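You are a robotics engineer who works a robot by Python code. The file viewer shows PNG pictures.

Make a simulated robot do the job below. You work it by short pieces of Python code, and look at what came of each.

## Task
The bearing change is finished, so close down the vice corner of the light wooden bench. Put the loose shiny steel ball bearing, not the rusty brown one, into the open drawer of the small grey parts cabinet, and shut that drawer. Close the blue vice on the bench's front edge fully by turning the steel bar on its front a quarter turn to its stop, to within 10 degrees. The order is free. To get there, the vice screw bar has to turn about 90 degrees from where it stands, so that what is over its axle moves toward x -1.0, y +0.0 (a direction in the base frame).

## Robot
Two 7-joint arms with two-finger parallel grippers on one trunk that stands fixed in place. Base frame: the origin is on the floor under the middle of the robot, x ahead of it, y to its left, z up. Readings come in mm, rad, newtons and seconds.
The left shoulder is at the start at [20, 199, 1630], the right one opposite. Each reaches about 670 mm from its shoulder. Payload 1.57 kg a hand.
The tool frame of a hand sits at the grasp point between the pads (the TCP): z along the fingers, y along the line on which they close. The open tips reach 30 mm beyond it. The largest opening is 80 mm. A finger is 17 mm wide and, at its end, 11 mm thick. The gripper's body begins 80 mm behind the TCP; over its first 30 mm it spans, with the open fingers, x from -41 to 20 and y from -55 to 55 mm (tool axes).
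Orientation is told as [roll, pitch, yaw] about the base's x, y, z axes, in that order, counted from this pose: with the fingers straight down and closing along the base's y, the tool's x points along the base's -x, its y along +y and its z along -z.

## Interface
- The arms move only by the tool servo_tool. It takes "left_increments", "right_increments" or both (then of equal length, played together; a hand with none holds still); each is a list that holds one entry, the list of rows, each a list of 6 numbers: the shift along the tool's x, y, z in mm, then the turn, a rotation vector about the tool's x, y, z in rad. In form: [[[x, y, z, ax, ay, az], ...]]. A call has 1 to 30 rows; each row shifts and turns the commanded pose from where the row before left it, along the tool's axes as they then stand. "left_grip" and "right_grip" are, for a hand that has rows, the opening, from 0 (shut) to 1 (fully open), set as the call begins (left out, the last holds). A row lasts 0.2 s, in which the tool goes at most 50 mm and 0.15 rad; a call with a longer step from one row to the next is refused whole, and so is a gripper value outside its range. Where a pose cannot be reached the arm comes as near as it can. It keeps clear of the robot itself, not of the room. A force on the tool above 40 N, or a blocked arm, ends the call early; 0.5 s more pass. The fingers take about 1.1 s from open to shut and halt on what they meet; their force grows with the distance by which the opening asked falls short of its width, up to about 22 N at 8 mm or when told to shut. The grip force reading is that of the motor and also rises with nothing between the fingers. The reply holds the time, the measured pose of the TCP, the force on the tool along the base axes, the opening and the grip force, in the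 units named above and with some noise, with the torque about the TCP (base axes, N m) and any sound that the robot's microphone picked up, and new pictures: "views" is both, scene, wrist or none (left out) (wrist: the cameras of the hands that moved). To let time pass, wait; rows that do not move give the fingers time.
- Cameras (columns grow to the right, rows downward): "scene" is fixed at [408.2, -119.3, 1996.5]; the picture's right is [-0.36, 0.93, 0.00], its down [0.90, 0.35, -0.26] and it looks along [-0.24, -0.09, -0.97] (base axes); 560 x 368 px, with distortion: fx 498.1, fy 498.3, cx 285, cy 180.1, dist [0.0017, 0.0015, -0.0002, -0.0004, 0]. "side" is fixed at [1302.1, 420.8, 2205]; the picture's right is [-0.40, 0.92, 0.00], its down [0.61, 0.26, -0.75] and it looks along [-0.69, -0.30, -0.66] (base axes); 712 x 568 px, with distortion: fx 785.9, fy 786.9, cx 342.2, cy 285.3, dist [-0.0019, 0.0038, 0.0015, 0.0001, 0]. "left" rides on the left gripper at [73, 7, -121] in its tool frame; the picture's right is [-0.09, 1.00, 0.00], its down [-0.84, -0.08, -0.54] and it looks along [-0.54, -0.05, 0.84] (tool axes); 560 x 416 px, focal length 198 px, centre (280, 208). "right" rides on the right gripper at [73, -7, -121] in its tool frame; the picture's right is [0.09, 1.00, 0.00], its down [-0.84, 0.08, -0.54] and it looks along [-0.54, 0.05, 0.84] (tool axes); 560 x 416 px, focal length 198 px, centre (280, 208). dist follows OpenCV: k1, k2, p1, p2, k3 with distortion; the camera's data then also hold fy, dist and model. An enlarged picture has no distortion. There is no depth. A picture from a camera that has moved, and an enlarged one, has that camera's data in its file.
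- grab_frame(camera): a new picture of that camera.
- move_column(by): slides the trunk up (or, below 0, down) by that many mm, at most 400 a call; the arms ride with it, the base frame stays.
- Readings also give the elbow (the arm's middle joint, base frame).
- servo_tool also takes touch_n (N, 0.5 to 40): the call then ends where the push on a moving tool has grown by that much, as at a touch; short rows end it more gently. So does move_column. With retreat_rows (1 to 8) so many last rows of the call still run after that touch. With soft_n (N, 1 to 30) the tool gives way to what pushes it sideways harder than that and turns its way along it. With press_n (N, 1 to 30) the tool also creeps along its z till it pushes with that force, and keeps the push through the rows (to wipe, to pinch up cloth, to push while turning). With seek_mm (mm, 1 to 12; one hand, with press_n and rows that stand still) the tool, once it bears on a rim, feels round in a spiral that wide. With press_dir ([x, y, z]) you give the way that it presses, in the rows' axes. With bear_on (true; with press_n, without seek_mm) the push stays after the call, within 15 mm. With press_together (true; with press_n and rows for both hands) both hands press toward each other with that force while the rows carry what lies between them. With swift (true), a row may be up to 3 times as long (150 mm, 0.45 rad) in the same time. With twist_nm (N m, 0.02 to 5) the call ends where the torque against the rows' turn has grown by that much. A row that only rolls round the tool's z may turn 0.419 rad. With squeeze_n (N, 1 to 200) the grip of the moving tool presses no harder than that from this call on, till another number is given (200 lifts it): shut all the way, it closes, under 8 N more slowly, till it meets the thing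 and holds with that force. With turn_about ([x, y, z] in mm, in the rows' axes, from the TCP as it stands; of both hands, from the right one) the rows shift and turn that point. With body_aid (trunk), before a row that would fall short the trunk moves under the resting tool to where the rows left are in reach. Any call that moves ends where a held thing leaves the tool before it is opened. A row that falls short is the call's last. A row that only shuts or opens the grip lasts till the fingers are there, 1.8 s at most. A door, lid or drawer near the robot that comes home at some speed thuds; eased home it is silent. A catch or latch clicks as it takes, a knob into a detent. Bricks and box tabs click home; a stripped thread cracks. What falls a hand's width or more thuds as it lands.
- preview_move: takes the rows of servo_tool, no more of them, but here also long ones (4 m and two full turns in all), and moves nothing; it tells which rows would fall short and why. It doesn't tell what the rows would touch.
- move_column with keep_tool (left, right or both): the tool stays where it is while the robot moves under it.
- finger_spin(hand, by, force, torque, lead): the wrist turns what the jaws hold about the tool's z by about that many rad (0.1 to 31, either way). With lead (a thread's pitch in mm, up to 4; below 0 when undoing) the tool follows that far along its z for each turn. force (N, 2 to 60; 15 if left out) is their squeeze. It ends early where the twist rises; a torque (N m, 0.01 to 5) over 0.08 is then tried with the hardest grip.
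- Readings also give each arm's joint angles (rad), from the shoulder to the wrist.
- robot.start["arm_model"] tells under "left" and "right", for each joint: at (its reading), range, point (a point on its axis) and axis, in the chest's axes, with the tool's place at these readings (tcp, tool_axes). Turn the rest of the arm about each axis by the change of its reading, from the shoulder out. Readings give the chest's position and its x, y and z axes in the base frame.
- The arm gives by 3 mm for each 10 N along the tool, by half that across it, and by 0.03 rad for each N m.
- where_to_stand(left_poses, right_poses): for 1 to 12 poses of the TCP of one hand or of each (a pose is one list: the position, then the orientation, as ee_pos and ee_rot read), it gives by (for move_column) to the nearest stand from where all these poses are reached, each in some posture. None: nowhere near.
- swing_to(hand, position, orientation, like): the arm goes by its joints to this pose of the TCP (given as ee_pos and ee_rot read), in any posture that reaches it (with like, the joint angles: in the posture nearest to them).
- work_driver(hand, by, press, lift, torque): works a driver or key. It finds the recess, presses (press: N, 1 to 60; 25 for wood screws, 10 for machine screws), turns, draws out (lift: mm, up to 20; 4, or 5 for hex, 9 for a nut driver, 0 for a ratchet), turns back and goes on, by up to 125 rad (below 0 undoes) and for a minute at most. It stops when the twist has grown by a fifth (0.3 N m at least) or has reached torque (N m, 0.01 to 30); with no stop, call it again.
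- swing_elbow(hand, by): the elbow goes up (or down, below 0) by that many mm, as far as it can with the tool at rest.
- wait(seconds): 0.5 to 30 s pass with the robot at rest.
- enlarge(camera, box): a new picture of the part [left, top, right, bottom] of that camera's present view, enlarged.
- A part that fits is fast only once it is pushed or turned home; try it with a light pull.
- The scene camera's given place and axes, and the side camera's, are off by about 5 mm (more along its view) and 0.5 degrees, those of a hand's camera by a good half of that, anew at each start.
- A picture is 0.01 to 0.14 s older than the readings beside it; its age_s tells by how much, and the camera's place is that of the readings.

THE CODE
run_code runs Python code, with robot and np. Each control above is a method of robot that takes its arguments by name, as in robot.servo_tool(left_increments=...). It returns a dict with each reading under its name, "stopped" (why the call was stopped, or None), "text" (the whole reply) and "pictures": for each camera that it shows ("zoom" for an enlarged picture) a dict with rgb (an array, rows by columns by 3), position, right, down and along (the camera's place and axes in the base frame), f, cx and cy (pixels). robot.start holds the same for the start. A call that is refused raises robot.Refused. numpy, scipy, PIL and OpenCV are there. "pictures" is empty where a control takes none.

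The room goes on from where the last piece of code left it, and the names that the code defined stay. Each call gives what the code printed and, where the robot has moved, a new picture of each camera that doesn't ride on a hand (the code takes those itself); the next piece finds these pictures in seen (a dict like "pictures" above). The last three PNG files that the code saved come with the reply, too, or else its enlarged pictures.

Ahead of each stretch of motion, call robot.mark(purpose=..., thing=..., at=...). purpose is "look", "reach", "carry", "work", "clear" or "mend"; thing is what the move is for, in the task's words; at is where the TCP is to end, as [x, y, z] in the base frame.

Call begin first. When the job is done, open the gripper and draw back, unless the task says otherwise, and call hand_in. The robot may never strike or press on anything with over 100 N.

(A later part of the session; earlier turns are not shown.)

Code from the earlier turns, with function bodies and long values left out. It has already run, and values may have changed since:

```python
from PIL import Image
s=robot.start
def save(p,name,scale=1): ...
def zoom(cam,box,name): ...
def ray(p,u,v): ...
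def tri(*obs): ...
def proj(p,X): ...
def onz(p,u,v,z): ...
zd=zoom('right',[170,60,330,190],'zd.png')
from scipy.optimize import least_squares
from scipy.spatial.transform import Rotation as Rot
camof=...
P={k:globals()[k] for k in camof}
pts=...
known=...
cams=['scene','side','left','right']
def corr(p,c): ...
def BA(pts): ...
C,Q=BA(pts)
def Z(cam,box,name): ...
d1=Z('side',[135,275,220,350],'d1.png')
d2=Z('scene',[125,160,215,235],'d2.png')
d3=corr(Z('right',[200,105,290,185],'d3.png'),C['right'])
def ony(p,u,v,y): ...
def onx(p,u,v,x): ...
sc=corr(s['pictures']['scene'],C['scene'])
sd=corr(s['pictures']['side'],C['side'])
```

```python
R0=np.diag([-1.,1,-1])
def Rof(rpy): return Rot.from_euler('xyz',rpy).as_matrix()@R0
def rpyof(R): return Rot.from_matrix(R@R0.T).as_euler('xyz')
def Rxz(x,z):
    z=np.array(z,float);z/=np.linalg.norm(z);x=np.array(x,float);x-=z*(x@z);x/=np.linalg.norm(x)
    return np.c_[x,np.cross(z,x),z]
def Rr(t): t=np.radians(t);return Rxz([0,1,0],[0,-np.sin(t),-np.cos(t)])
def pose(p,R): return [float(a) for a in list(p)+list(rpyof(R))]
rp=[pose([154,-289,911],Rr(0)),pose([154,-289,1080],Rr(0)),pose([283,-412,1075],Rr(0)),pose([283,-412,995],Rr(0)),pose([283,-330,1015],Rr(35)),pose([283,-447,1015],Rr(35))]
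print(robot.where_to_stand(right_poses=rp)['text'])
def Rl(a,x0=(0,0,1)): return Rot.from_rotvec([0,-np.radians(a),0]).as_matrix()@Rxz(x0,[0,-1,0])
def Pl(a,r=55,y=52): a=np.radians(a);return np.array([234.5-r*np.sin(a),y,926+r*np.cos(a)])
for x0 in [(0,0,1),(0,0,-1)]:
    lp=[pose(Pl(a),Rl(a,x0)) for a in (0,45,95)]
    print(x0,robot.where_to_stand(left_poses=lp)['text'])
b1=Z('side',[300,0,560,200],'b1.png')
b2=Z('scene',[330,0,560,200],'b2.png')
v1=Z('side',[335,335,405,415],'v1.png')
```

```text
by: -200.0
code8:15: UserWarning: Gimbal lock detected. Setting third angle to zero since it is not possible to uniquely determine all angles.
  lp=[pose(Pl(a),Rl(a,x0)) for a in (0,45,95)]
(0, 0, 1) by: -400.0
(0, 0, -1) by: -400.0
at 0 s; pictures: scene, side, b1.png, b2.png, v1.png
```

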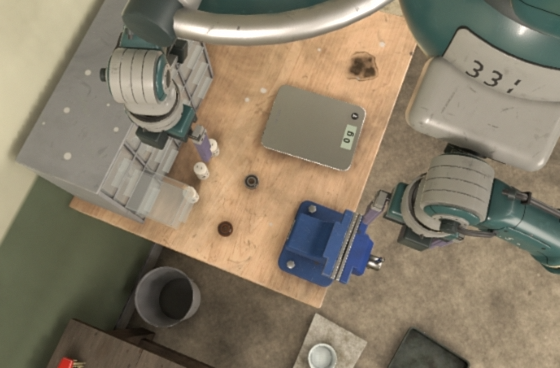

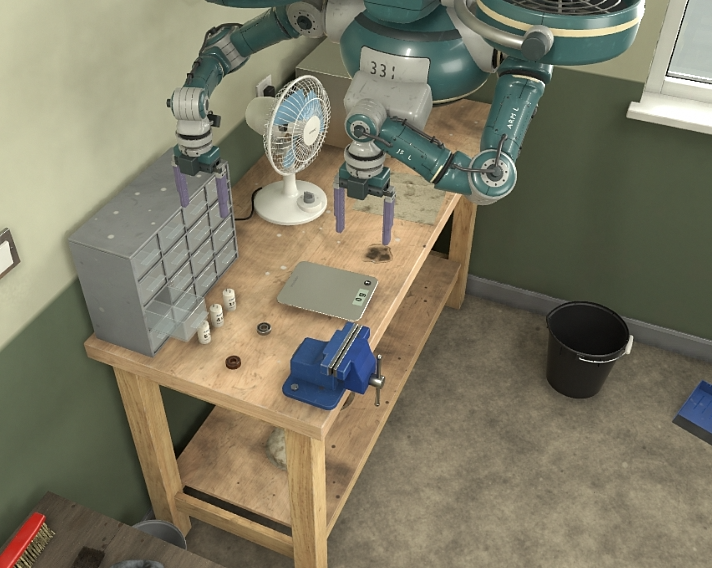

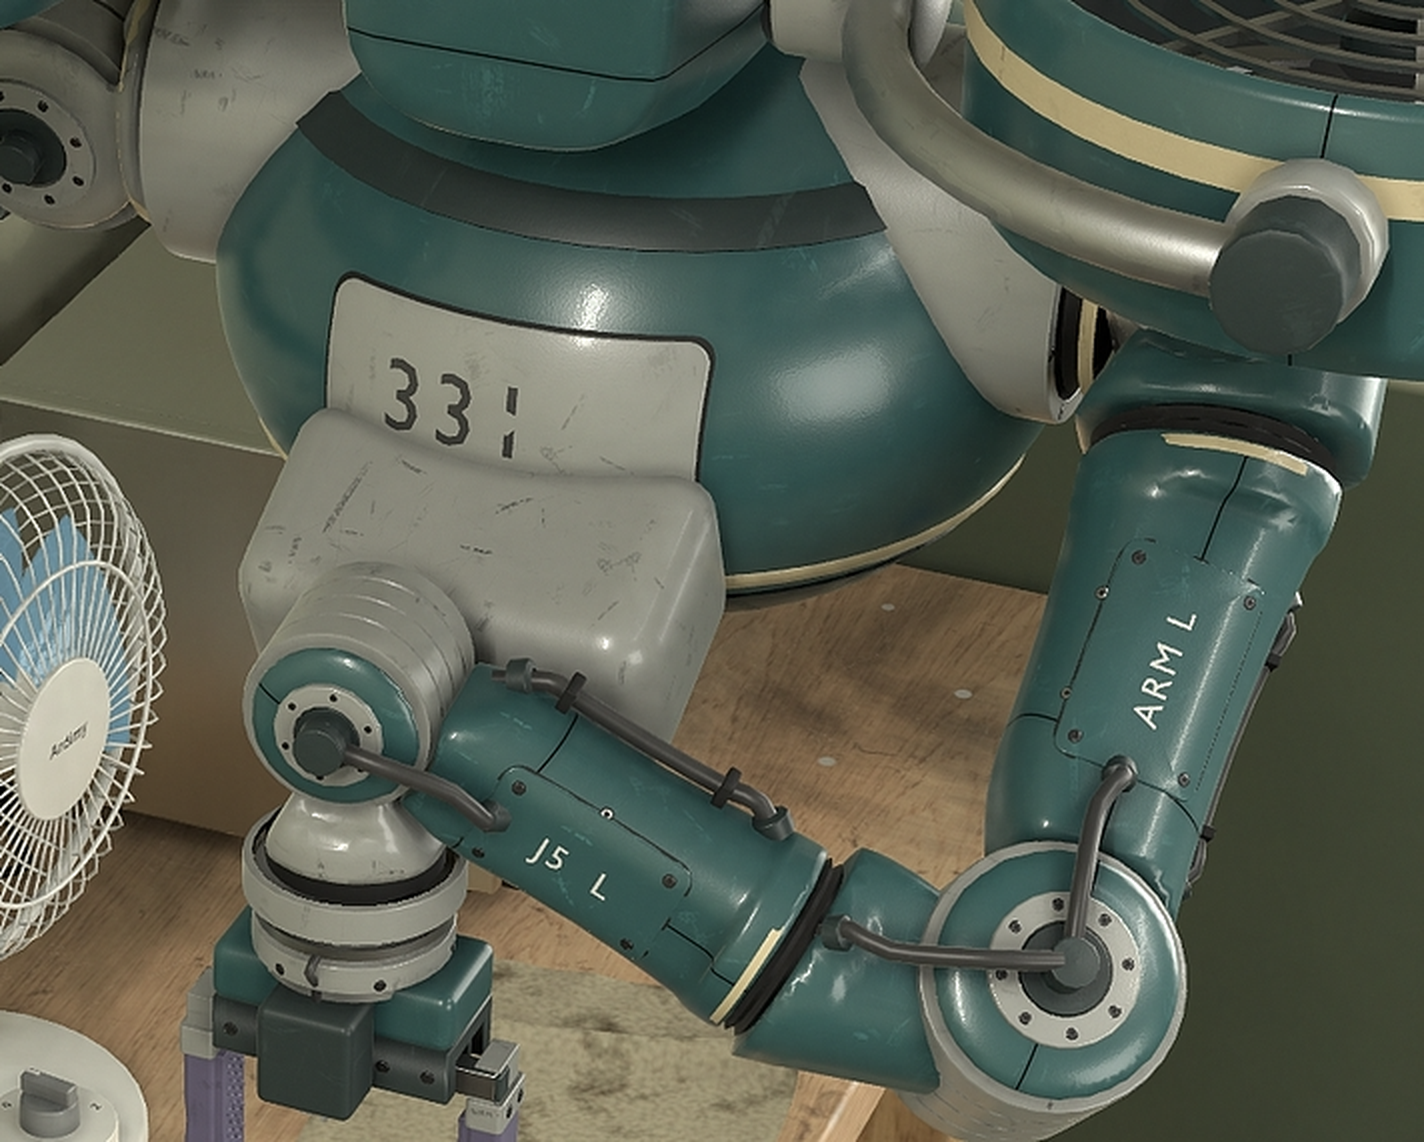

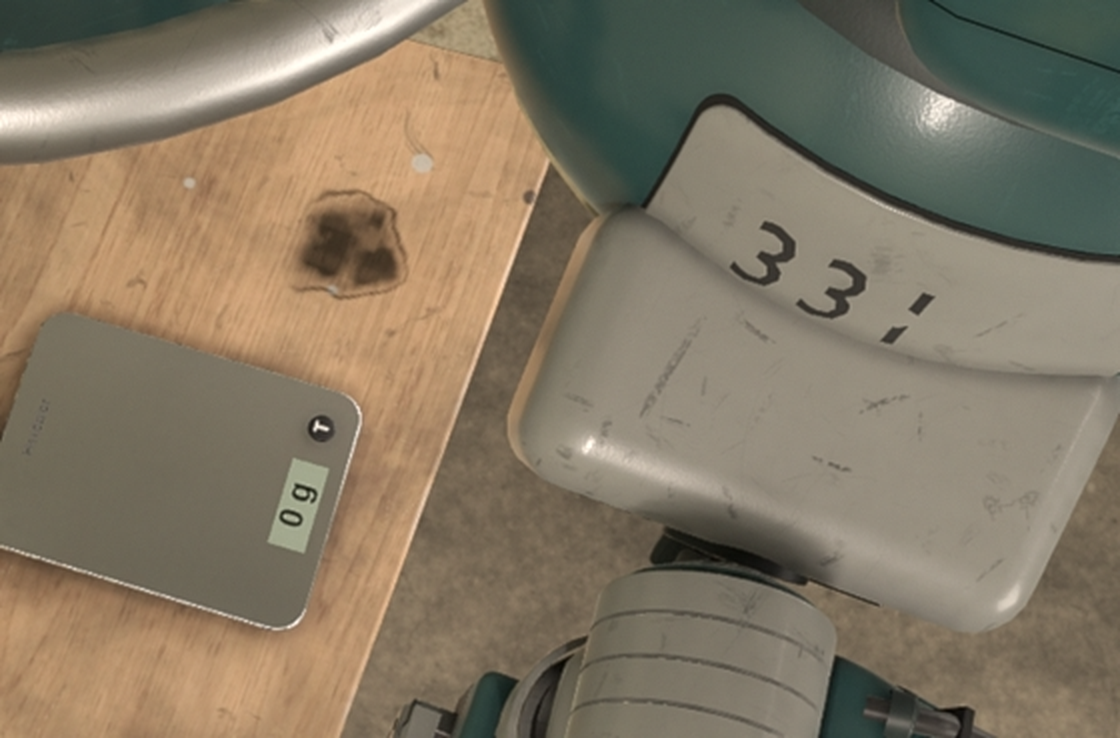

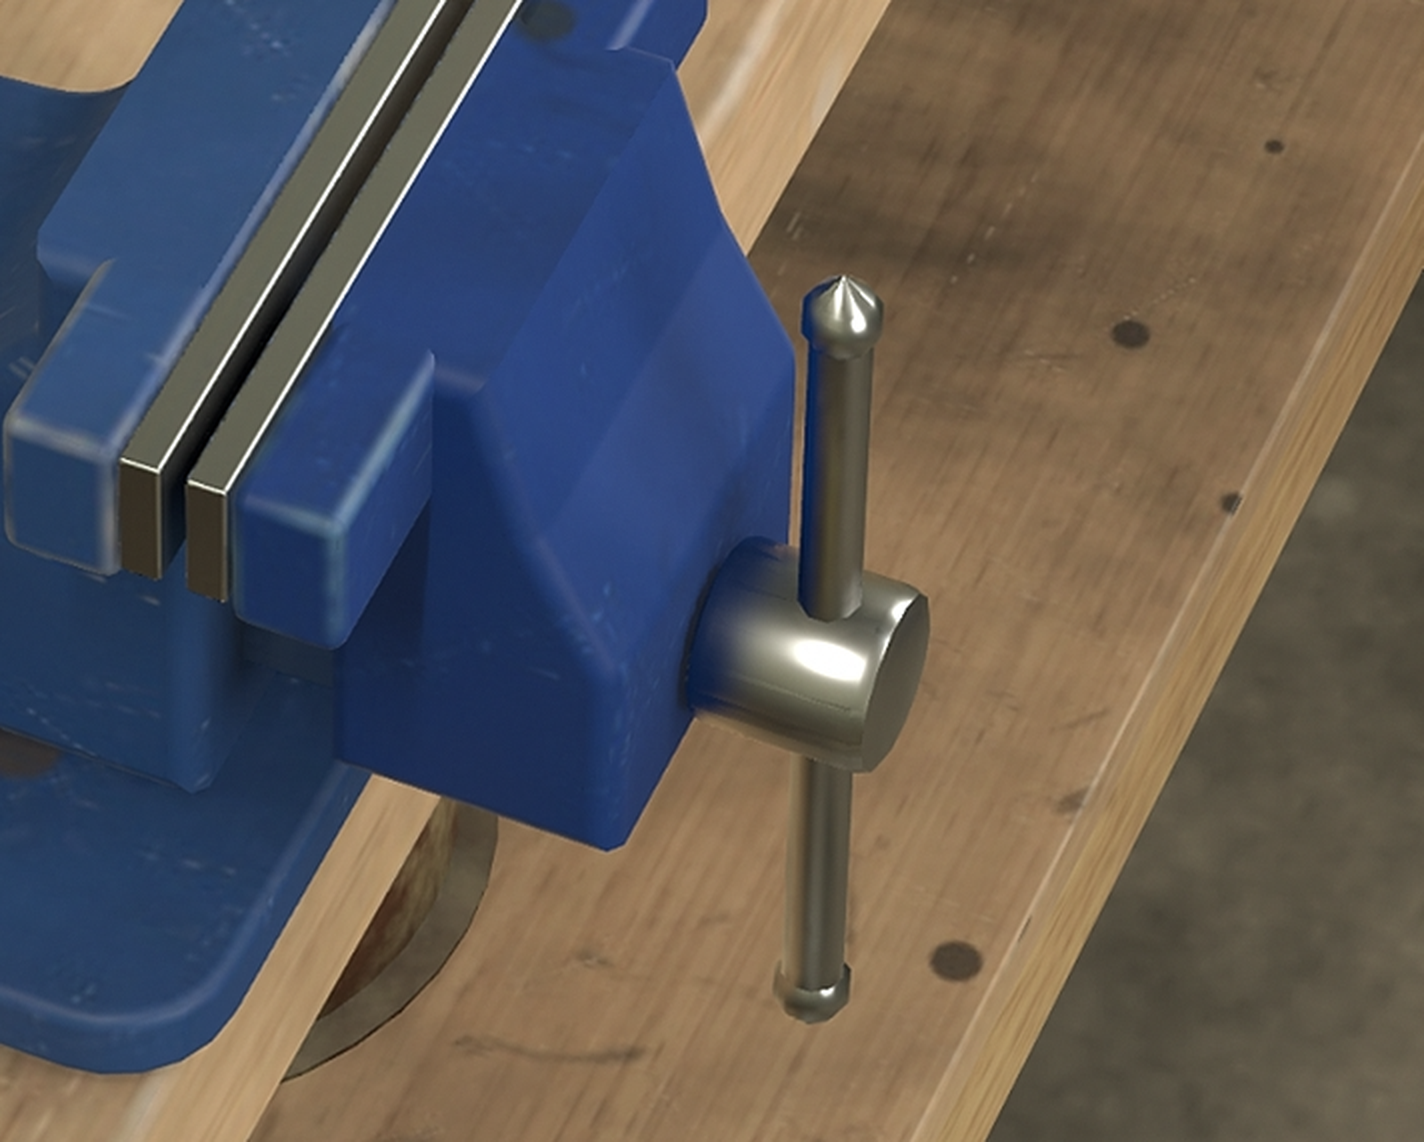

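```python
import warnings; warnings.filterwarnings('ignore')
def mirror(p):
    q=dict(p);M=np.array([1,-1,1.])
    for a in('position','right','down','along'):q[a]=np.array(p[a])*M
    return q
print('hinge',tri((mirror(sc),150,15),(sd,538,42)))
print('331',tri((b1,452,410),(b2,833,288)))
print('box corner',tri((b1,650,660),(b2,1000,600)))
print('fan top',onx(sd,305,76,-313),onx(sd,305,125,-313))
print('duct bottom',[onx(sd,570,67,x) for x in (100,150,200)],[onx(sd,643,20,x) for x in (-50,0,50)])
print('sphere edge',onx(b1,900,570,0),onx(b1,750,605,60))
print('hub face',onx(v1,895,680,234.5),'bar/hub',onx(v1,830,600,234.5),'top',onx(v1,843,316,234.5),'bot',onx(v1,812,985,234.5))
print('vice front',onx(v1,615,848,234.5+42),onx(v1,618,678,234.5+42),onx(v1,795,355,234.5-42))
print('zl front',onz(Q['zl'],383,146,945),onz(Q['zl'],390,280,945),'hub',onz(Q['zl'],434,183,926),onz(Q['zl'],436,231,926))
dist=(np.array([234.5,34,960])-v1['position'])@v1['along'];print('mm/px',dist/v1['f'],'bar dia',64*dist/v1['f'])
AM=s['arm_model']
def fk(h,q,chest):
    m=AM[h];R=np.eye(3);t=np.zeros(3);J=[]
    for i in range(7):
        p=np.array(m['point'][i]);a=np.array(m['axis'][i]);a=a/np.linalg.norm(a)
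        J.append(R@p+t+chest)
        Ri=Rot.from_rotvec(a*(q[i]-m['at'][i])).as_matrix()
        t=t+R@(p-Ri@p);R=R@Ri
    return R@np.array(m['tcp'])+t+chest,R@np.array(m['tool_axes']).T,np.array(J)
def ik(h,p,R,q0,chest):
    rg=np.array(AM[h]['range']);q0=np.clip(q0,rg[:,0]+1e-3,rg[:,1]-1e-3)
    def f(q):
        P_,R_,_=fk(h,q,chest)
        return np.r_[P_-p,200*Rot.from_matrix(R_@R.T).as_rotvec(),1.0*(q-q0)]
    o=least_squares(f,q0,bounds=(rg[:,0],rg[:,1]))
    return o.x,np.linalg.norm(o.fun[:6])
for h in('left','right'):
    J=np.array(AM[h]['point']);print(np.linalg.norm(J[3]-J[1]),np.linalg.norm(J[5]-J[3]))
    for e in (0.035,0.3,0.6,1,2.5):
        q=np.array(AM[h]['at']);q[3]=e;J=fk(h,q,np.zeros(3))[2];print(e,np.linalg.norm(J[5]-J[1]).round())
```

```text
hinge (array([ 275.2,  253.8, 1746.4]), [2.6, 2.6])
331 (array([ 145.9,  -13.5, 1596.6]), [0.3, 0.3])
box corner (array([ 182.8,   65.7, 1545.7]), [1.7, 1.7])
fan top [-313.  -390.5 1299.7] [-313.  -395.6 1161.2]
duct bottom [array([ 100. ,  283.9, 1639.4]), array([ 150. ,  289.5, 1662.9]), array([ 200. ,  295.2, 1686.4])] [array([ -50. ,  367.3, 1671.4]), array([   0. ,  369.3, 1691.1]), array([  50. ,  371.2, 1710.8])]
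sphere edge [   0.    95.8 1493.5] [  60.    61.6 1503. ]
hub face [234.5  44.9 926.2] bar/hub [234.5  33.9 939.3] top [ 234.5   34.1 1001.2] bot [234.5  33.7 850.2]
vice front [276.5  16.8 919.6] [276.5  16.6 957.5] [192.5  11.4 942. ]
zl front [196.9  15.8 945. ] [273.   14.8 945. ] hub [221.2  47.1 926. ] [249.3  47.4 926. ]
mm/px 0.14866605131788813 bar dia 9.51462728434484
240.5914587012598 222.3324312825279
0.035 461.0
0.3 463.0
0.6 455.0
1 429.0
2.5 196.0
240.67947565174725 222.33589453797154
0.035 461.0
0.3 463.0
0.6 455.0
1 429.0
2.5 196.0
at 0 s; pictures: none, as the robot has not moved
```

```python
from scipy.interpolate import PchipInterpolator
from scipy.spatial.transform import Slerp
def path(wps,vmax=32,wmax=0.13,nmin=3):
    Ps=np.array([w[0] for w in wps],float);Rs=Rot.from_matrix(np.array([w[1] for w in wps]))
    seg=[max(np.linalg.norm(Ps[i+1]-Ps[i])/vmax,(Rs[i].inv()*Rs[i+1]).magnitude()/wmax,1e-3) for i in range(len(wps)-1)]
    T=np.r_[0,np.cumsum(seg)]
    from scipy.interpolate import CubicHermiteSpline
    D=PchipInterpolator(T,Ps).derivative()(T);D[0]=(Ps[1]-Ps[0])/seg[0];D[-1]=(Ps[-1]-Ps[-2])/seg[-1]
    fp=CubicHermiteSpline(T,Ps,D);fr=Slerp(T,Rs)
    n=max(nmin,int(np.ceil(T[-1]+2)))
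    w=np.minimum(1,np.minimum(np.arange(1,n+1),np.arange(n,0,-1))/3.);u=np.clip(np.cumsum(w)/w.sum()*T[-1],0,T[-1])
    return [(fp(t),fr(t).as_matrix()) for t in u]
def rows(start,poses):
    p,R=start;out=[]
    for p2,R2 in poses:
        out.append([float(a) for a in np.r_[R.T@(np.array(p2)-p),Rot.from_matrix(R.T@R2).as_rotvec()]]);p,R=np.array(p2),R2
    return [out]
last=s
def cur(h): return np.array(last[h+'_ee_pos'],float),Rof(last[h+'_ee_rot'])
def tcp(tip,R): return np.array(tip,float)-30*R[:,2]
def sim(h,poses,q,hgt,every=3):
    ch=np.array([0,0,1629.-hgt]);q=np.array(q)
    for i,(p,R) in enumerate(poses):
        q,e=ik(h,p,R,q,ch)
        if i%every==0 or i==len(poses)-1 or e>1: print(np.round(p),q.round(2),round(e,1),'elbow',fk(h,q,ch)[2][3].round())
    return q
H=220
p0,R_0=cur('right');p0=p0-[0,0,H];Rg=Rr(12);Rp=Rr(35)
q=sim('right',path([(p0,R_0),(tcp([154,-289,950],Rg),Rg),(tcp([154,-289,883],Rg),Rg)]),s['right_joint angles'],H);print()
q=sim('right',path([(tcp(t,Rg),Rg) for t in([154,-289,883],[165,-295,980],[225,-345,1050],[283,-425,1045],[283,-425,966])]),q,H);print()
q=sim('right',path([(tcp([283,-425,966],Rg),Rg),(tcp([283,-405,1040],Rg),Rg),(tcp([283,-345,990],Rp),Rp),(tcp([283,-461,990],Rp),Rp)]),q,H);print()
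p0,R_0=cur('left');p0=p0-[0,0,H]
for x0 in [(0,0,1),(0,0,-1)]:
    print(x0)
    q=sim('left',path([(p0,R_0),(Pl(0,55,110)+[0,0,110],Rl(0,x0))]),s['left_joint angles'],H)
    q=sim('left',[(Pl(a),Rl(a,x0)) for a in range(0,96,5)],q,H+110,6)
```

```text
[ 227. -355. 1068.] [-0.29  1.01  0.11  2.02  0.98 -1.62  0.36] 0.0 elbow [   9. -403. 1281.]
[ 208. -336. 1052.] [-0.39  0.88  0.13  2.15  0.81 -1.64  0.72] 0.0 elbow [ -13. -385. 1260.]
[ 185. -313. 1037.] [-0.46  0.7   0.1   2.26  0.57 -1.7   1.08] 0.0 elbow [ -37. -356. 1235.]
[ 165. -294. 1018.] [-0.5   0.52  0.04  2.29  0.32 -1.74  1.39] 0.0 elbow [ -57. -318. 1215.]
[ 155. -283.  989.] [-0.51  0.34  0.    2.2   0.1  -1.7   1.65] 0.0 elbow [ -67. -278. 1199.]
[ 154. -283.  923.] [-0.46  0.26 -0.05  1.88  0.01 -1.44  1.73] 0.0 elbow [ -59. -260. 1190.]
[ 154. -283.  912.] [-0.44  0.26 -0.05  1.83  0.   -1.39  1.73] 0.0 elbow [ -56. -258. 1188.]

[ 155. -283.  923.] [-0.45  0.26 -0.05  1.88  0.01 -1.44  1.73] 0.0 elbow [ -58. -260. 1190.]
[ 165. -288. 1007.] [-0.45  0.32  0.04  2.24  0.1  -1.8   1.7 ] 0.0 elbow [ -55. -275. 1193.]
[ 217. -331. 1078.] [-0.18  0.68  0.06  2.23  0.52 -2.01  1.87] 0.0 elbow [  13. -350. 1222.]
[ 280. -414. 1076.] [ 0.09  0.79  0.06  1.74  0.59 -1.83  1.6 ] 0.0 elbow [  61. -370. 1244.]
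[ 283. -419. 1007.] [ 0.09  0.7  -0.03  1.5   0.5  -1.58  1.55] 0.0 elbow [  62. -353. 1229.]
[ 283. -419.  995.] [ 0.09  0.69 -0.05  1.45  0.48 -1.54  1.54] 0.0 elbow [  64. -350. 1227.]

[ 283. -416. 1006.] [ 0.09  0.7  -0.04  1.5   0.49 -1.58  1.55] 0.0 elbow [  62. -352. 1228.]
[ 283. -393. 1068.] [ 0.1   0.74 -0.02  1.79  0.5  -1.85  1.67] 0.0 elbow [  64. -359. 1235.]
[ 283. -328. 1015.] [ 0.18  0.49 -0.49  1.69 -0.04 -1.88  1.96] 0.0 elbow [  81. -300. 1200.]
[ 283. -409. 1015.] [ 0.13  0.66 -0.35  1.62  0.08 -1.7   1.85] 0.0 elbow [  69. -339. 1220.]
[ 283. -444. 1015.] [ 0.12  0.72 -0.3   1.55  0.13 -1.61  1.8 ] 0.0 elbow [  67. -351. 1229.]

(0, 0, 1)
[ 242.   -2. 1122.] [ 0.81  0.13 -1.15  1.91  0.91 -2.    1.49] 0.0 elbow [ 202.  205. 1252.]
[ 241.   16. 1117.] [ 0.68  0.28 -0.93  1.92  1.07 -1.88  1.48] 0.0 elbow [ 180.  245. 1236.]
[ 239.   36. 1112.] [ 0.51  0.42 -0.7   1.87  1.27 -1.74  1.43] 0.0 elbow [ 147.  282. 1222.]
[ 238.   56. 1106.] [ 0.33  0.5  -0.5   1.76  1.49 -1.63  1.36] 0.0 elbow [ 111.  303. 1212.]
[ 237.   76. 1100.] [ 0.16  0.52 -0.33  1.59  1.71 -1.58  1.27] 0.0 elbow [  78.  311. 1204.]
[ 235.   97. 1095.] [ 0.03  0.49 -0.19  1.39  1.91 -1.58  1.21] 0.0 elbow [  52.  307. 1197.]
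[ 234.  110. 1091.] [-0.04  0.45 -0.12  1.26  2.04 -1.6   1.2 ] 0.0 elbow [  37.  301. 1192.]
[234.  52. 981.] [-0.06  0.35 -0.19  1.38  1.95 -1.46  1.26] 0.0 elbow [  32.  276. 1072.]
[207.  52. 974.] [-0.17  0.32 -0.13  1.44  1.91 -1.49  0.71] 0.0 elbow [   7.  271. 1070.]
[187.  52. 954.] [-0.21  0.28 -0.09  1.38  1.86 -1.54  0.1 ] 0.0 elbow [  -4.  262. 1068.]
[180.  52. 926.] [-0.17  0.23 -0.08  1.19  1.81 -1.59 -0.56] 0.0 elbow [   6.  252. 1065.]
[180.  52. 921.] [-0.15  0.22 -0.08  1.15  1.81 -1.6  -0.67] 0.0 elbow [  10.  250. 1064.]
(0, 0, -1)
[ 242.   -2. 1122.] [ 0.82  0.14 -1.18  1.95  0.88 -1.99  1.47] 0.0 elbow [ 202.  207. 1252.]
[ 241.   16. 1117.] [ 0.73  0.42 -1.22  2.26  0.73 -1.74  1.3 ] 0.0 elbow [ 180.  273. 1245.]
[ 239.   36. 1112.] [ 0.58  0.79 -1.24  2.44  0.56 -1.23  1.02] 0.0 elbow [ 129.  352. 1259.]
[ 238.   56. 1106.] [ 0.48  1.11 -1.31  2.35  0.52 -0.51  0.71] 0.0 elbow [  86.  402. 1297.]
[ 237.   76. 1100.] [ 0.84  1.18 -1.83  2.06  0.42  0.23  0.59] 0.0 elbow [ 100.  410. 1327.]
[ 235.   97. 1095.] [ 0.82  1.05 -1.89  1.62  0.25  0.83  0.54] 0.0 elbow [ 116.  394. 1307.]
[ 234.  110. 1091.] [ 0.77  0.89 -1.87  1.26  0.2   1.23  0.47] 0.0 elbow [ 132.  370. 1282.]
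[234.  52. 981.] [ 0.76  0.81 -1.85  1.38  0.22  1.03  0.45] 0.0 elbow [ 142.  354. 1161.]
[207.  52. 974.] [ 0.62  0.85 -1.73  1.44  0.13  0.99 -0.09] 0.0 elbow [ 120.  361. 1153.]
[187.  52. 954.] [ 0.47  0.82 -1.61  1.38  0.03  1.02 -0.62] 0.0 elbow [ 102.  356. 1136.]
[180.  52. 926.] [ 0.36  0.72 -1.49  1.19 -0.06  1.11 -1.13] 0.0 elbow [  92.  337. 1116.]
[180.  52. 921.] [ 0.35  0.7  -1.48  1.15 -0.08  1.13 -1.21] 0.0 elbow [  91.  333. 1112.]
at 0 s; pictures: none, as the robot has not moved
```

```python
def show(r,h):
    print({k:r[k] for k in r if k.startswith(h) or k in('stopped','t','chest position') or 'sound' in k})
def go(h,wps=None,poses=None,grip=None,check=True,vmax=32,wmax=0.13,**kw):
    global last
    st=cur(h)
    if poses is None: poses=path([st]+wps,vmax,wmax)
    a={h+'_increments':rows(st,poses)}
    if check:
        print('preview:',robot.preview_move(**a)['text'])
    if grip is not None:a[h+'_grip']=grip
    last=robot.servo_tool(**a,**kw);show(last,h);return last
B=np.array([154.3,-288.9,883.])
hov=tcp(B,Rg)-55*Rg[:,2]
robot.mark(purpose='reach',thing='shiny steel ball bearing',at=[float(a) for a in tcp(B,Rg)])
last=robot.move_column(by=-200);print(last['text'])
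pv=robot.preview_move(right_increments=rows(cur('right'),path([cur('right'),(hov-45*Rg[:,2],Rg),(hov,Rg)])));print(pv)
```

```text
t: 3.0
left_ee_pos: [241.2, -5.1, 1143.3]
left_ee_rot: [0.0, -0.001, 0.0]
left_contact_force: [0.1, 0.3, 0.1]
left_moment: [0.0, 0.0, -0.02]
left_grip_width: 80.2
left_gripper_force: 0.1
left_joint angles: [0.827, 0.103, -1.173, 1.902, 0.897, -2.012, 1.487]
left_elbow: [203.2, 198.3, 1273.3]
right_ee_pos: [228.6, -356.2, 1090.5]
right_ee_rot: [-0.002, 0.0, 0.002]
right_contact_force: [-0.3, 1.0, 0.0]
right_moment: [0.0, -0.01, 0.0]
right_grip_width: 79.9
right_gripper_force: 0.1
right_joint angles: [-0.272, 1.021, 0.106, 2.009, 1.007, -1.621, 0.316]
right_elbow: [12.0, -402.4, 1304.2]
trunk travel left (down, up): [-805.0, 435.0]
chest position: [0.2, 0.2, 1429.4]
chest axes: [[1.0, 0.0, 0.0], [0.0, 1.0, 0.0], [0.0, 0.0, 1.0]]
{'stopped': None, 'text': 'every row is in reach', 'every row is in reach': '', 'pictures': {}}
at 3 s; pictures: scene, side
```

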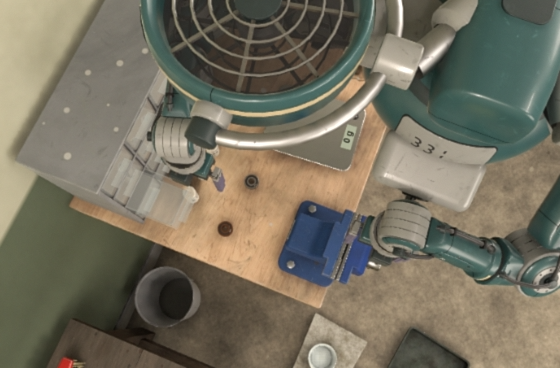

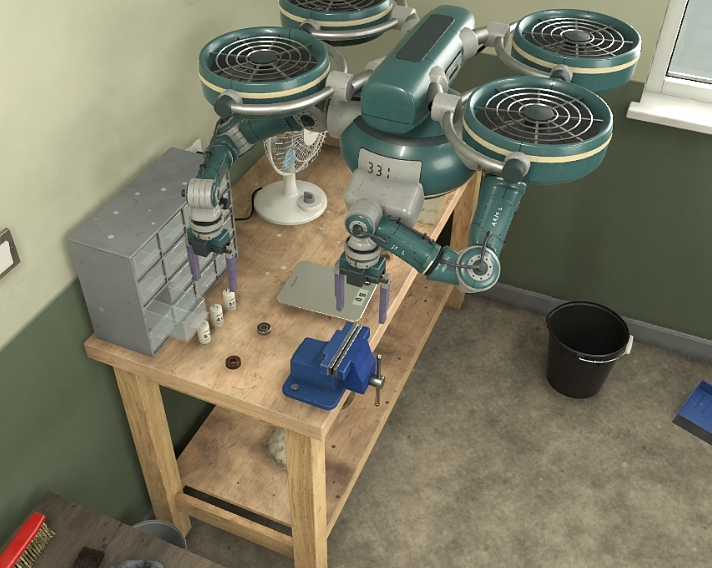

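```python
pA=robot.grab_frame(camera='right')['pictures']['right']
uv=proj(pA,[154.3,-288.9,890]);print(uv)
r=go('right',[(hov-45*Rg[:,2],Rg),(hov,Rg)],grip=0.72,check=False,views='wrist')
pB=r['pictures']['right'];save(pB,'r.png',2)
uv=proj(pB,[154.3,-288.9,890]);print(uv)
e1=Z('right',[int(uv[0]-70),int(uv[1]-40),int(uv[0]+70),int(uv[1]+64)],'e1.png');print(proj(e1,[154.3,-288.9,890]))
```

```text
[334.44883509  83.89912499]
{'stopped': None, 't': 6.6, 'right_ee_pos': [154.2, -270.8, 966.2], 'right_ee_rot': [-0.003, -0.213, -1.568], 'right_contact_force': [0.5, 0.2, 0.4], 'right_moment': [-0.02, 0.03, 0.02], 'right_grip_width': 57.9, 'right_gripper_force': 0.1, 'right_joint angles': [-0.466, 0.297, -0.098, 2.004, 0.012, -1.546, 1.789], 'right_elbow': [-60.2, -264.6, 1211.6], "right joints allow a turn about the tool's z of": [1.222, -5.934], 'chest position': [0.2, 0.2, 1429.4]}
[278.5502607  164.94486056]
[564.90062339 328.01546024]
at 7 s; pictures: scene, side, r.png, e1.png
```

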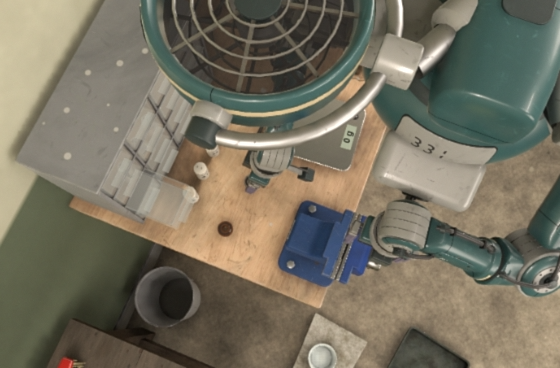

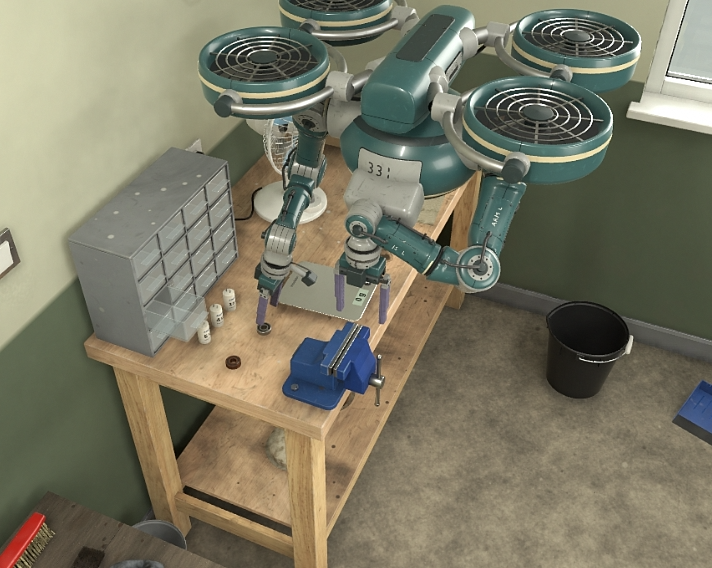

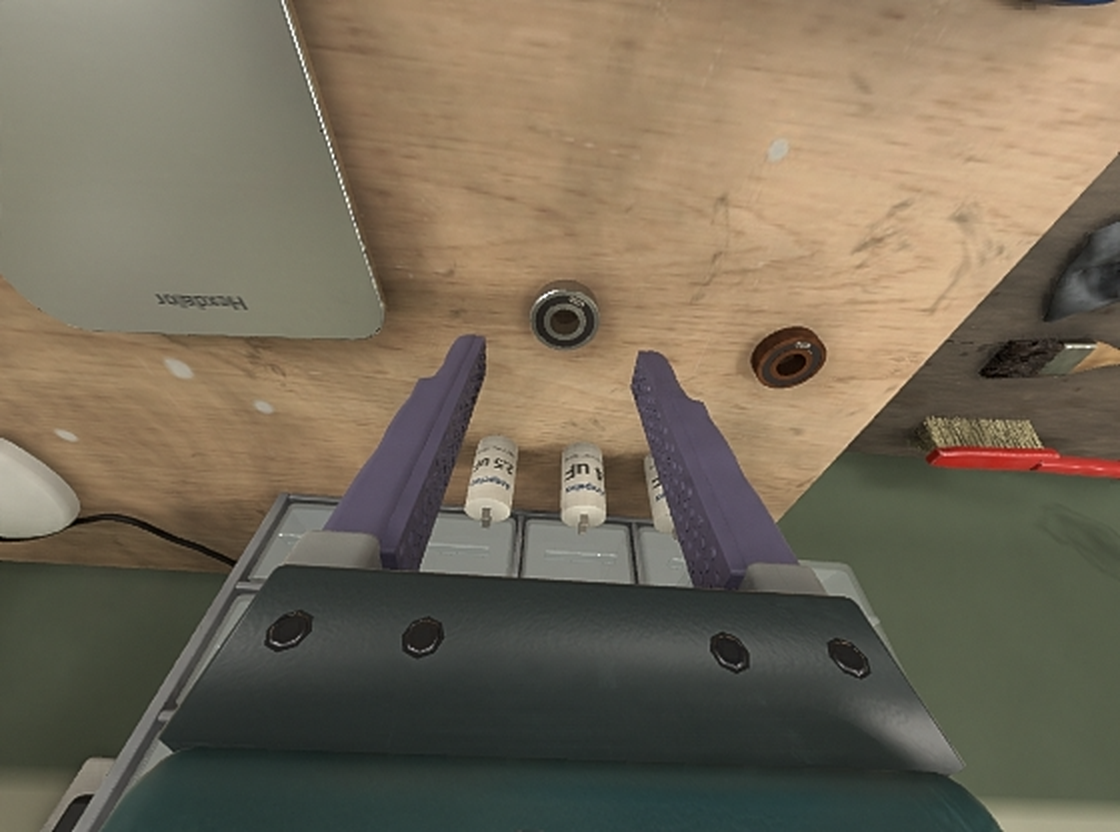

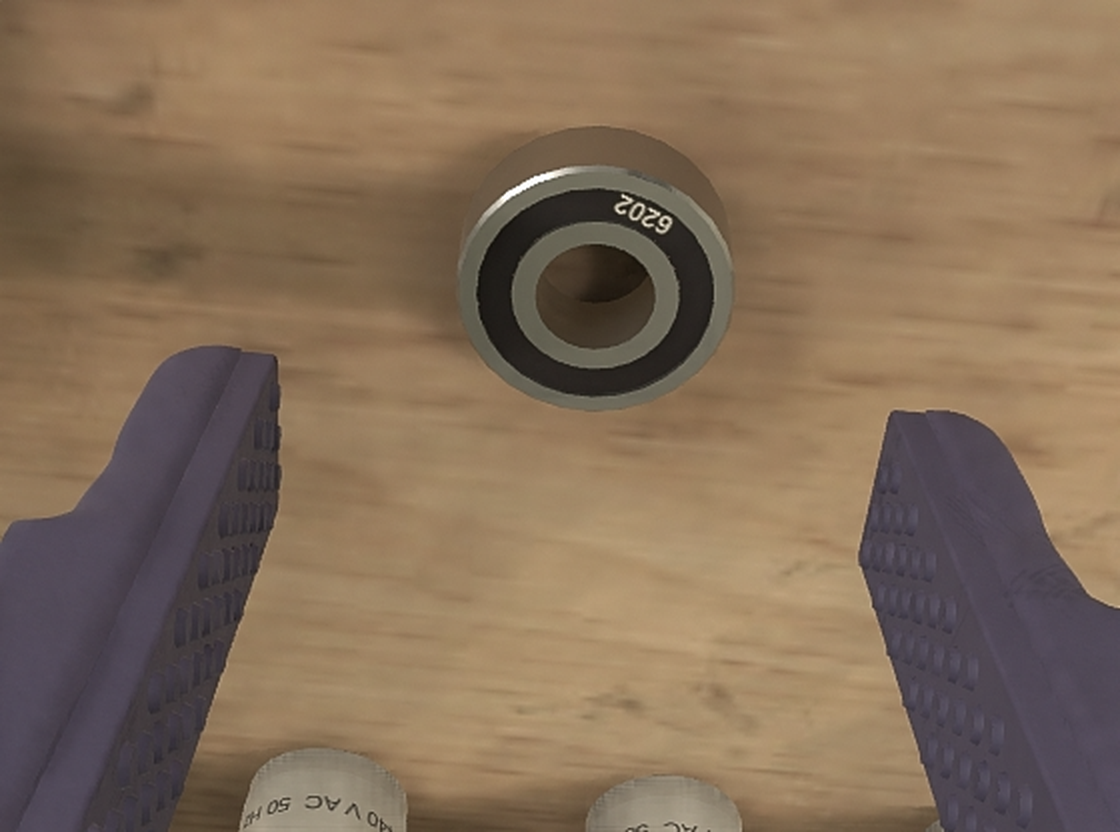

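```python
p,R=cur('right')
for t,uv in [((8.5,-28.95,30),(276,355)),((8.5,28.95,30),(891,411)),((-8.5,28.95,30),(860,555)),((-8.5,-28.95,30),(279,503))]:
    print(proj(e1,p+R@np.array(t)).round(),uv)
o,d=ray(e1,596,296);dep=e1['f']*35/276.;X=o+d*dep/(d@e1['along']);print('by size',X)
print('on z890',onz(e1,596,296,890))
print('with side',tri((e1,596,296),(Q['z2'],569.5,312.5)),tri((e1,596,296),(Q['zd'],487,68)),tri((e1,596,296),(zd,487,68)))
f1=Z('side',[230,275,300,345],'f1.png')
for t in [(8.5,28.95,30),(-8.5,28.95,30),(8.5,39.95,30),(-8.5,39.95,30),(8.5,-28.95,30),(-8.5,-28.95,30)]: print(t,proj(f1,p+R@np.array(t)).round())
print(proj(f1,[154.3,-288.9,890]))
```

```text
[282. 379.] (276, 355)
[849. 427.] (891, 411)
[820. 571.] (860, 555)
[284. 528.] (279, 503)
by size [ 157.73757467 -282.20361507  892.46009546]
on z890 [ 157.9 -283.7  890. ]
with side (array([ 157.6, -284.9,  892.8]), [2.5, 2.5]) (array([ 156.3, -288.4,  882.6]), [2.0, 2.0]) (array([ 155.2, -288.4,  882.6]), [3.0, 3.0])
(8.5, 28.95, 30) [705. 792.]
(-8.5, 28.95, 30) [599. 741.]
(8.5, 39.95, 30) [668. 842.]
(-8.5, 39.95, 30) [562. 791.]
(8.5, -28.95, 30) [892. 534.]
(-8.5, -28.95, 30) [788. 484.]
[695.57946341 847.8724821 ]
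at 7 s; pictures: f1.png
```

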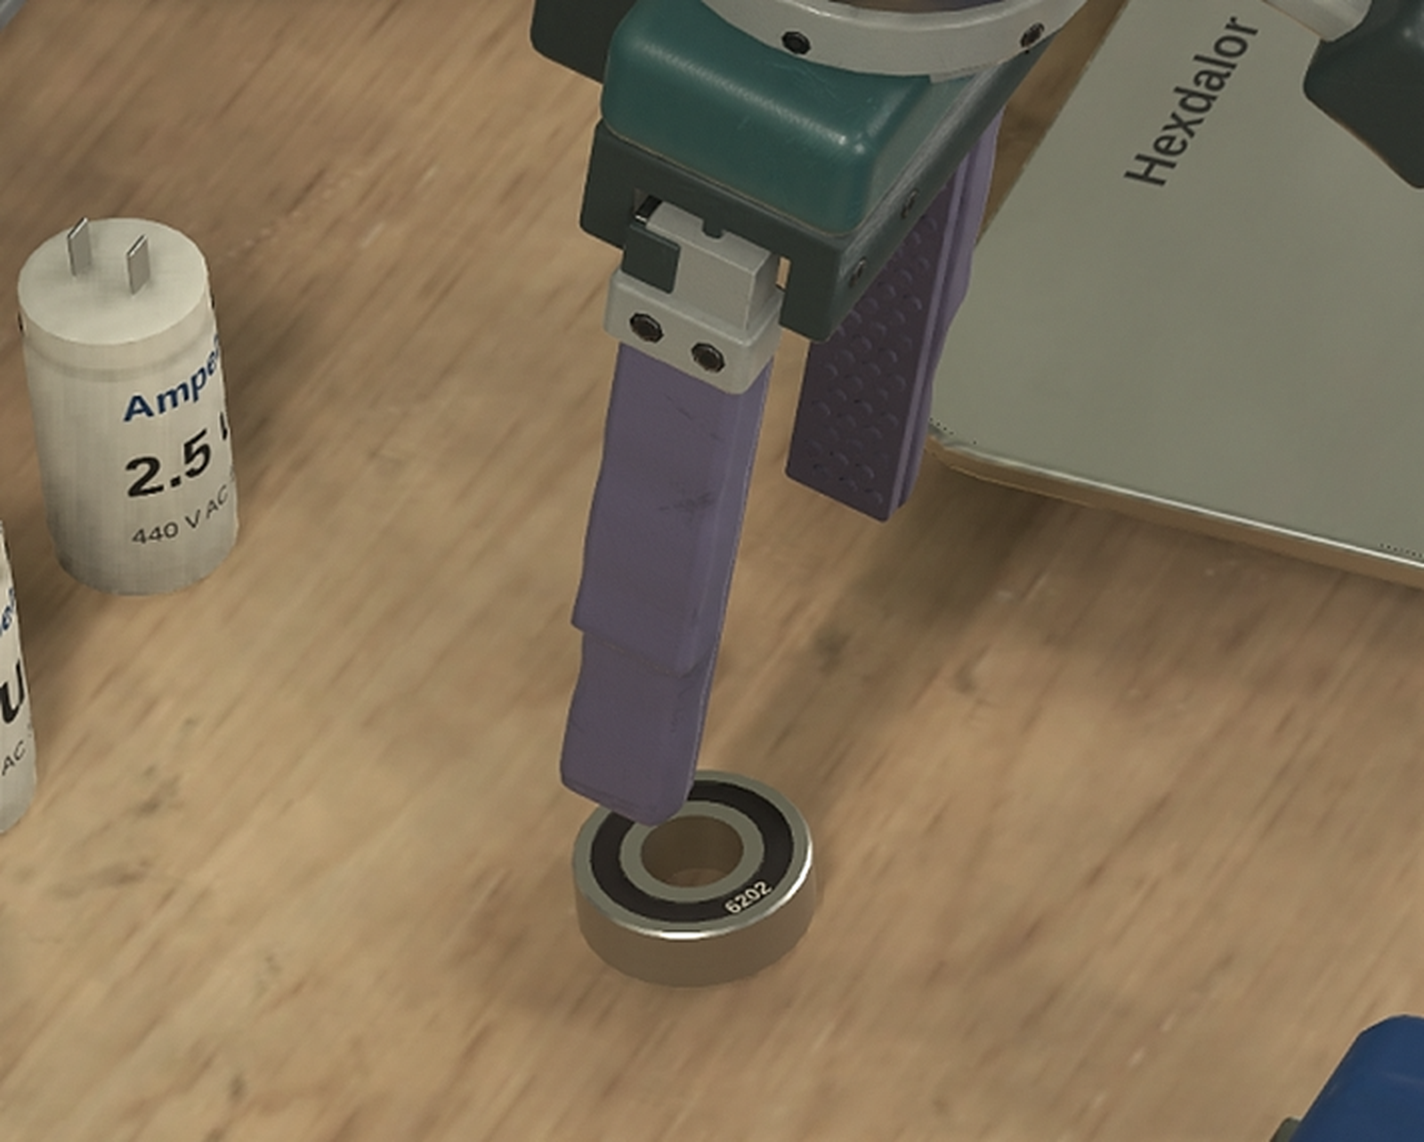

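```python
e2=Z('right',[340,55,450,205],'e2.png')
e3=Z('right',[215,200,345,290],'e3.png')
```

```text
at 7 s; pictures: e2.png, e3.png
```

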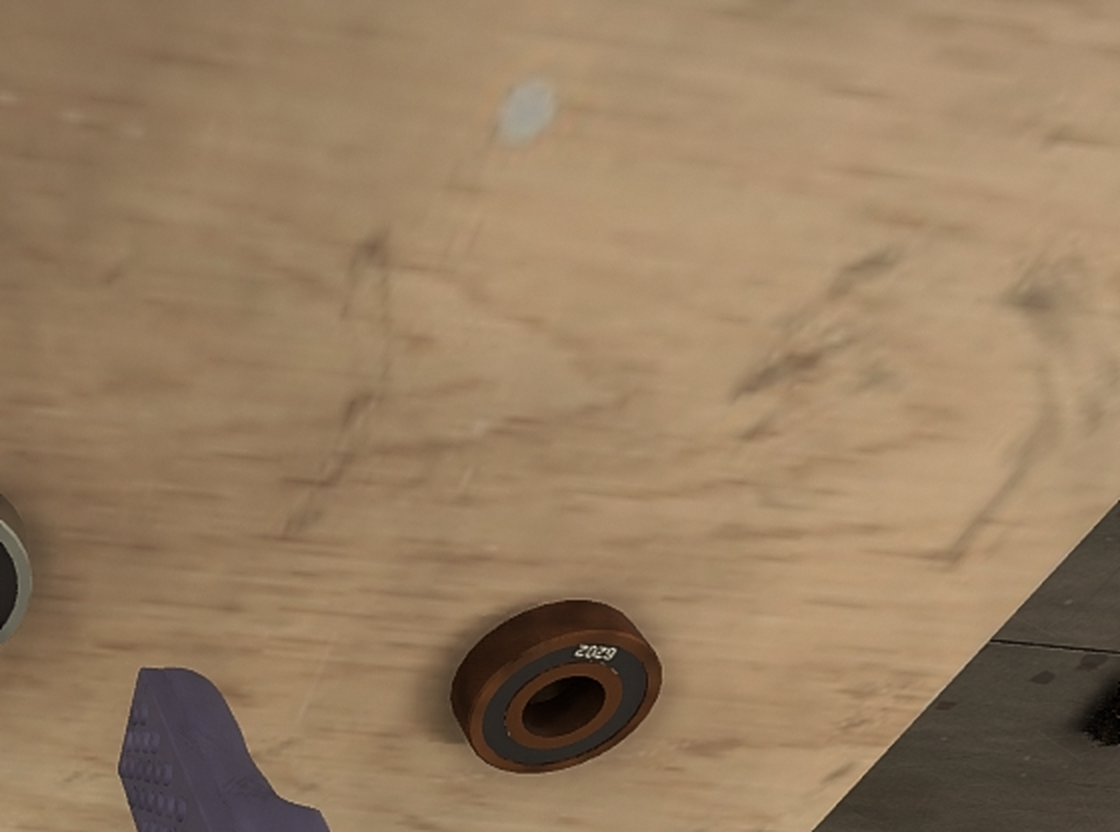

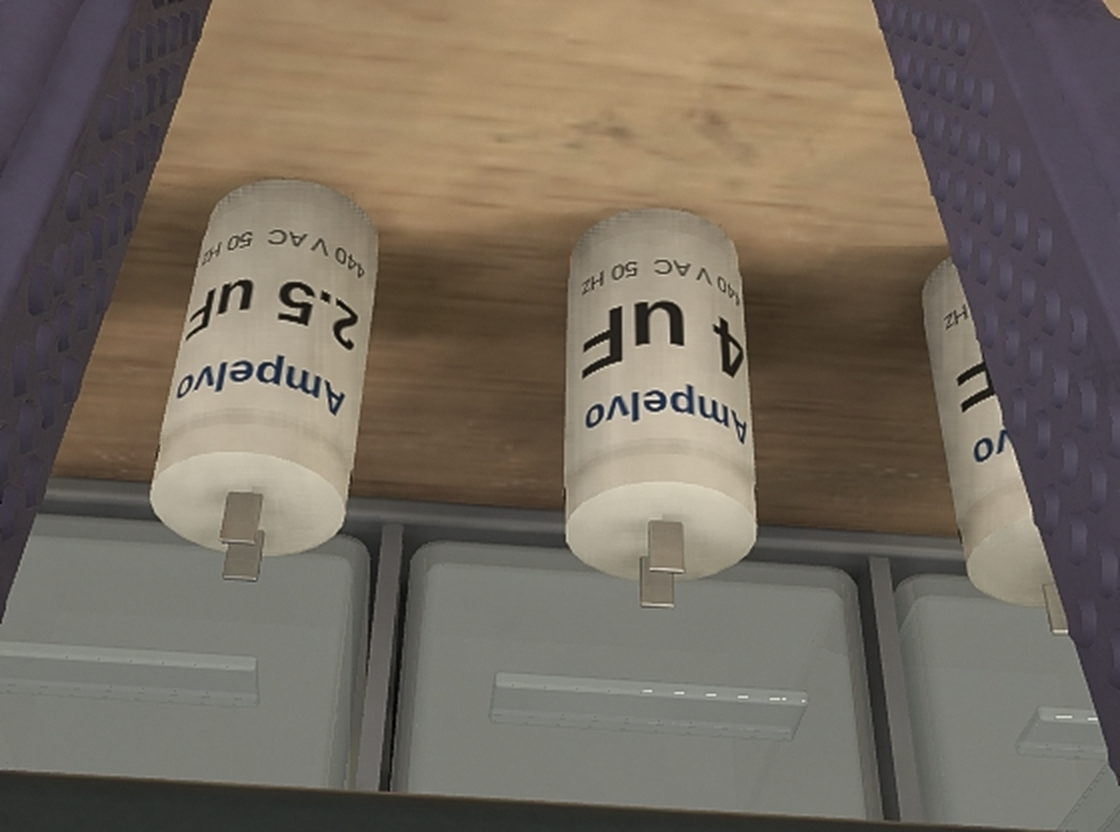

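```python
def uncorr(p,c): 
    R=Rot.from_rotvec(c[3:]).as_matrix().T;q=dict(p);q['position']=p['position']-c[:3]
    for a in('right','down','along'):q[a]=R@p[a]
    return q
def corr2(p,c):
    M=np.c_[p['right'],p['down'],p['along']];return corr(p,np.r_[M@c[:3],M@c[3:]])
P.update(e1=e1,e2=e2,e3=e3,f1=uncorr(f1,C['side']),v1=uncorr(v1,C['side']),d1=uncorr(d1,C['side']),d2=uncorr(d2,C['scene']),d3=uncorr(d3,C['right']))
camof.update(e1='right',e2='right',e3='right',f1='side',v1='side',d1='side',d2='scene',d3='right')
sig=dict(e1=4,e2=3,e3=4,f1=2.5,v1=3,d1=2.5,d2=2.5,d3=2.5)
pts['bearing'].update(e1=(596,297),f1=(692,850));pts['rusty'].update(e2=(564,707));pts['spot'].update(e2=(527,112));pts['c4'].update(e3=(661,533))
pts['tab-']=dict(d1=(1192,570),d2=(815,379),d3=(877,338));pts['tab+']=dict(d1=(994,811),d2=(706,619),d3=(854,614))
pts['tabup-']=dict(d1=(538,12),d2=(293,115),d3=(243,384))
p,R=cur('right');g=28.95+0.7
known2=[(k,uv,X,5) for k,uv,X in known]+[('e1',uv,p+R@np.array(t),8) for t,uv in [((8.5,-g,30),(276,355)),((8.5,g,30),(891,411)),((-8.5,g,30),(860,555)),((-8.5,-g,30),(279,503))]]+[('f1',uv,p+R@np.array(t),6) for t,uv in [((8.5,-g,30),(886,521)),((-8.5,-g,30),(786,473))]]
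def BA2():
    names=list(pts)
    X0=np.array([tri(*[(P[k],*uv) for k,uv in pts[n].items()])[0] for n in names])
    def res(x):
        Cc={c:x[6*i:6*i+6] for i,c in enumerate(cams)};X=x[24:].reshape(-1,3);r=[]
        Qq={k:corr2(P[k],Cc[camof[k]]) for k in P}
        for n,Xi in zip(names,X):
            for k,uv in pts[n].items(): r+=list((proj(Qq[k],Xi)-uv)/sig.get(k,1.2))
        for k,uv,Xk,sg in known2: r+=list((proj(Qq[k],Xk)-uv)/sg)
        for c in cams:
            sp,sr=(np.array([4,4,7]),0.007) if c in('scene','side') else (np.array([2,2,4]),0.004)
            r+=list(Cc[c][:3]/sp)+list(Cc[c][3:]/sr)
        return np.array(r)
    o=least_squares(res,np.r_[np.zeros(24),X0.ravel()],x_scale='jac')
    Cc={c:o.x[6*i:6*i+6] for i,c in enumerate(cams)}
    print('cost',o.cost,len(o.fun))
    for c in cams: print(c,Cc[c][:3].round(1),np.degrees(Cc[c][3:]).round(2))
    sd_=np.sqrt(np.diag(np.linalg.inv(o.jac.T@o.jac)))[24:].reshape(-1,3)
    for n,Xi,e in zip(names,o.x[24:].reshape(-1,3),sd_):print(n,Xi.round(1),e.round(1))
    return Cc,{k:corr2(P[k],Cc[camof[k]]) for k in P},dict(zip(names,o.x[24:].reshape(-1,3)))
C2,Q2,XX=BA2()
```

```text
cost 28.85652578024483 170
scene [  2.1  -1.8 -12.1] [ 0.08  0.4  -0.57]
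side [-2.9 -1.  -4.9] [-0.27 -0.03  0.  ]
left [2.1 1.  3.5] [-0.02  0.02  0.03]
right [-2.6  1.4  8.7] [0.17 0.39 0.26]
bearing [ 156.8 -287.8  889.3] [0.5 0.6 1. ]
rusty [ 281.3 -300.8  889.8] [0.5 0.6 1. ]
spot [ 233.4 -209.4  878.3] [0.5 0.5 1. ]
boltn [ 303.3 -133.6  901.4] [0.7 0.7 1.2]
boltf [ 168.5 -133.6  901.7] [0.7 0.7 1.8]
bartop [ 237.3   35.9 1002.6] [0.8 0.7 1.2]
c4 [ 180.7 -401.1  930.8] [0.5 0.7 0.9]
c6 [ 240.9 -401.   932.7] [0.7 0.9 2.1]
jf+ [ 307.7  -45.4 1005.1] [0.7 0.7 1.1]
jm+ [ 307.5  -34.6 1004.2] [0.7 0.7 1.1]
jf- [ 165.3  -45.3 1003.6] [0.7 0.6 1.2]
jm- [ 165.4  -34.9 1003.7] [0.7 0.6 1.2]
tab- [ 258.2 -364.6  996.8] [0.5 0.5 0.9]
tab+ [ 313.3 -364.7  997. ] [0.5 0.6 0.9]
tabup- [ 257.8 -464.9 1070. ] [0.5 0.6 1. ]
at 7 s; pictures: none, as the robot has not moved
```

```python
B=np.array([156.4,-288.2,882.])
robot.mark(purpose='reach',thing='shiny steel ball bearing',at=[float(a) for a in tcp(B,Rg)])
r=go('right',[(tcp(B,Rg),Rg)],vmax=18,check=False)
if r['stopped'] is None and np.linalg.norm(r['right_contact_force'])<6:
    last=robot.servo_tool(right_increments=[[[0]*6]],right_grip=0,views='wrist');show(last,'right')
e1=Z('right',[210,125,350,229],'e1.png')
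f1=Z('side',[230,285,300,355],'f1.png')
```

```text
{'stopped': None, 't': 8.2, 'right_ee_pos': [156.8, -284.1, 910.9], 'right_ee_rot': [0.004, -0.201, -1.571], 'right_contact_force': [0.4, -0.4, -0.5], 'right_moment': [0.0, 0.0, 0.04], 'right_grip_width': 57.9, 'right_gripper_force': 0.0, 'right_joint angles': [-0.401, 0.283, -0.096, 1.702, 0.023, -1.302, 1.761], 'right_elbow': [-43.9, -263.8, 1205.1], "right joints allow a turn about the tool's z of": [1.396, -6.283], 'chest position': [0.2, 0.2, 1429.4]}
{'stopped': None, 't': 9.7, 'right_ee_pos': [156.9, -283.9, 911.1], 'right_ee_rot': [0.006, -0.201, -1.571], 'right_contact_force': [-0.3, -0.1, -0.6], 'right_mean force': [-0.14, 0.0, 0.01], 'right_moment': [-0.01, 0.01, 0.02], 'right_grip_width': 33.7, 'right_gripper_force': 22.4, 'right_joint angles': [-0.403, 0.283, -0.096, 1.703, 0.023, -1.302, 1.761], 'right_elbow': [-43.9, -263.8, 1205.1], "right joints allow a turn about the tool's z of": [1.396, -6.283], 'chest position': [0.2, 0.2, 1429.4]}
at 10 s; pictures: scene, side, e1.png, f1.png
```

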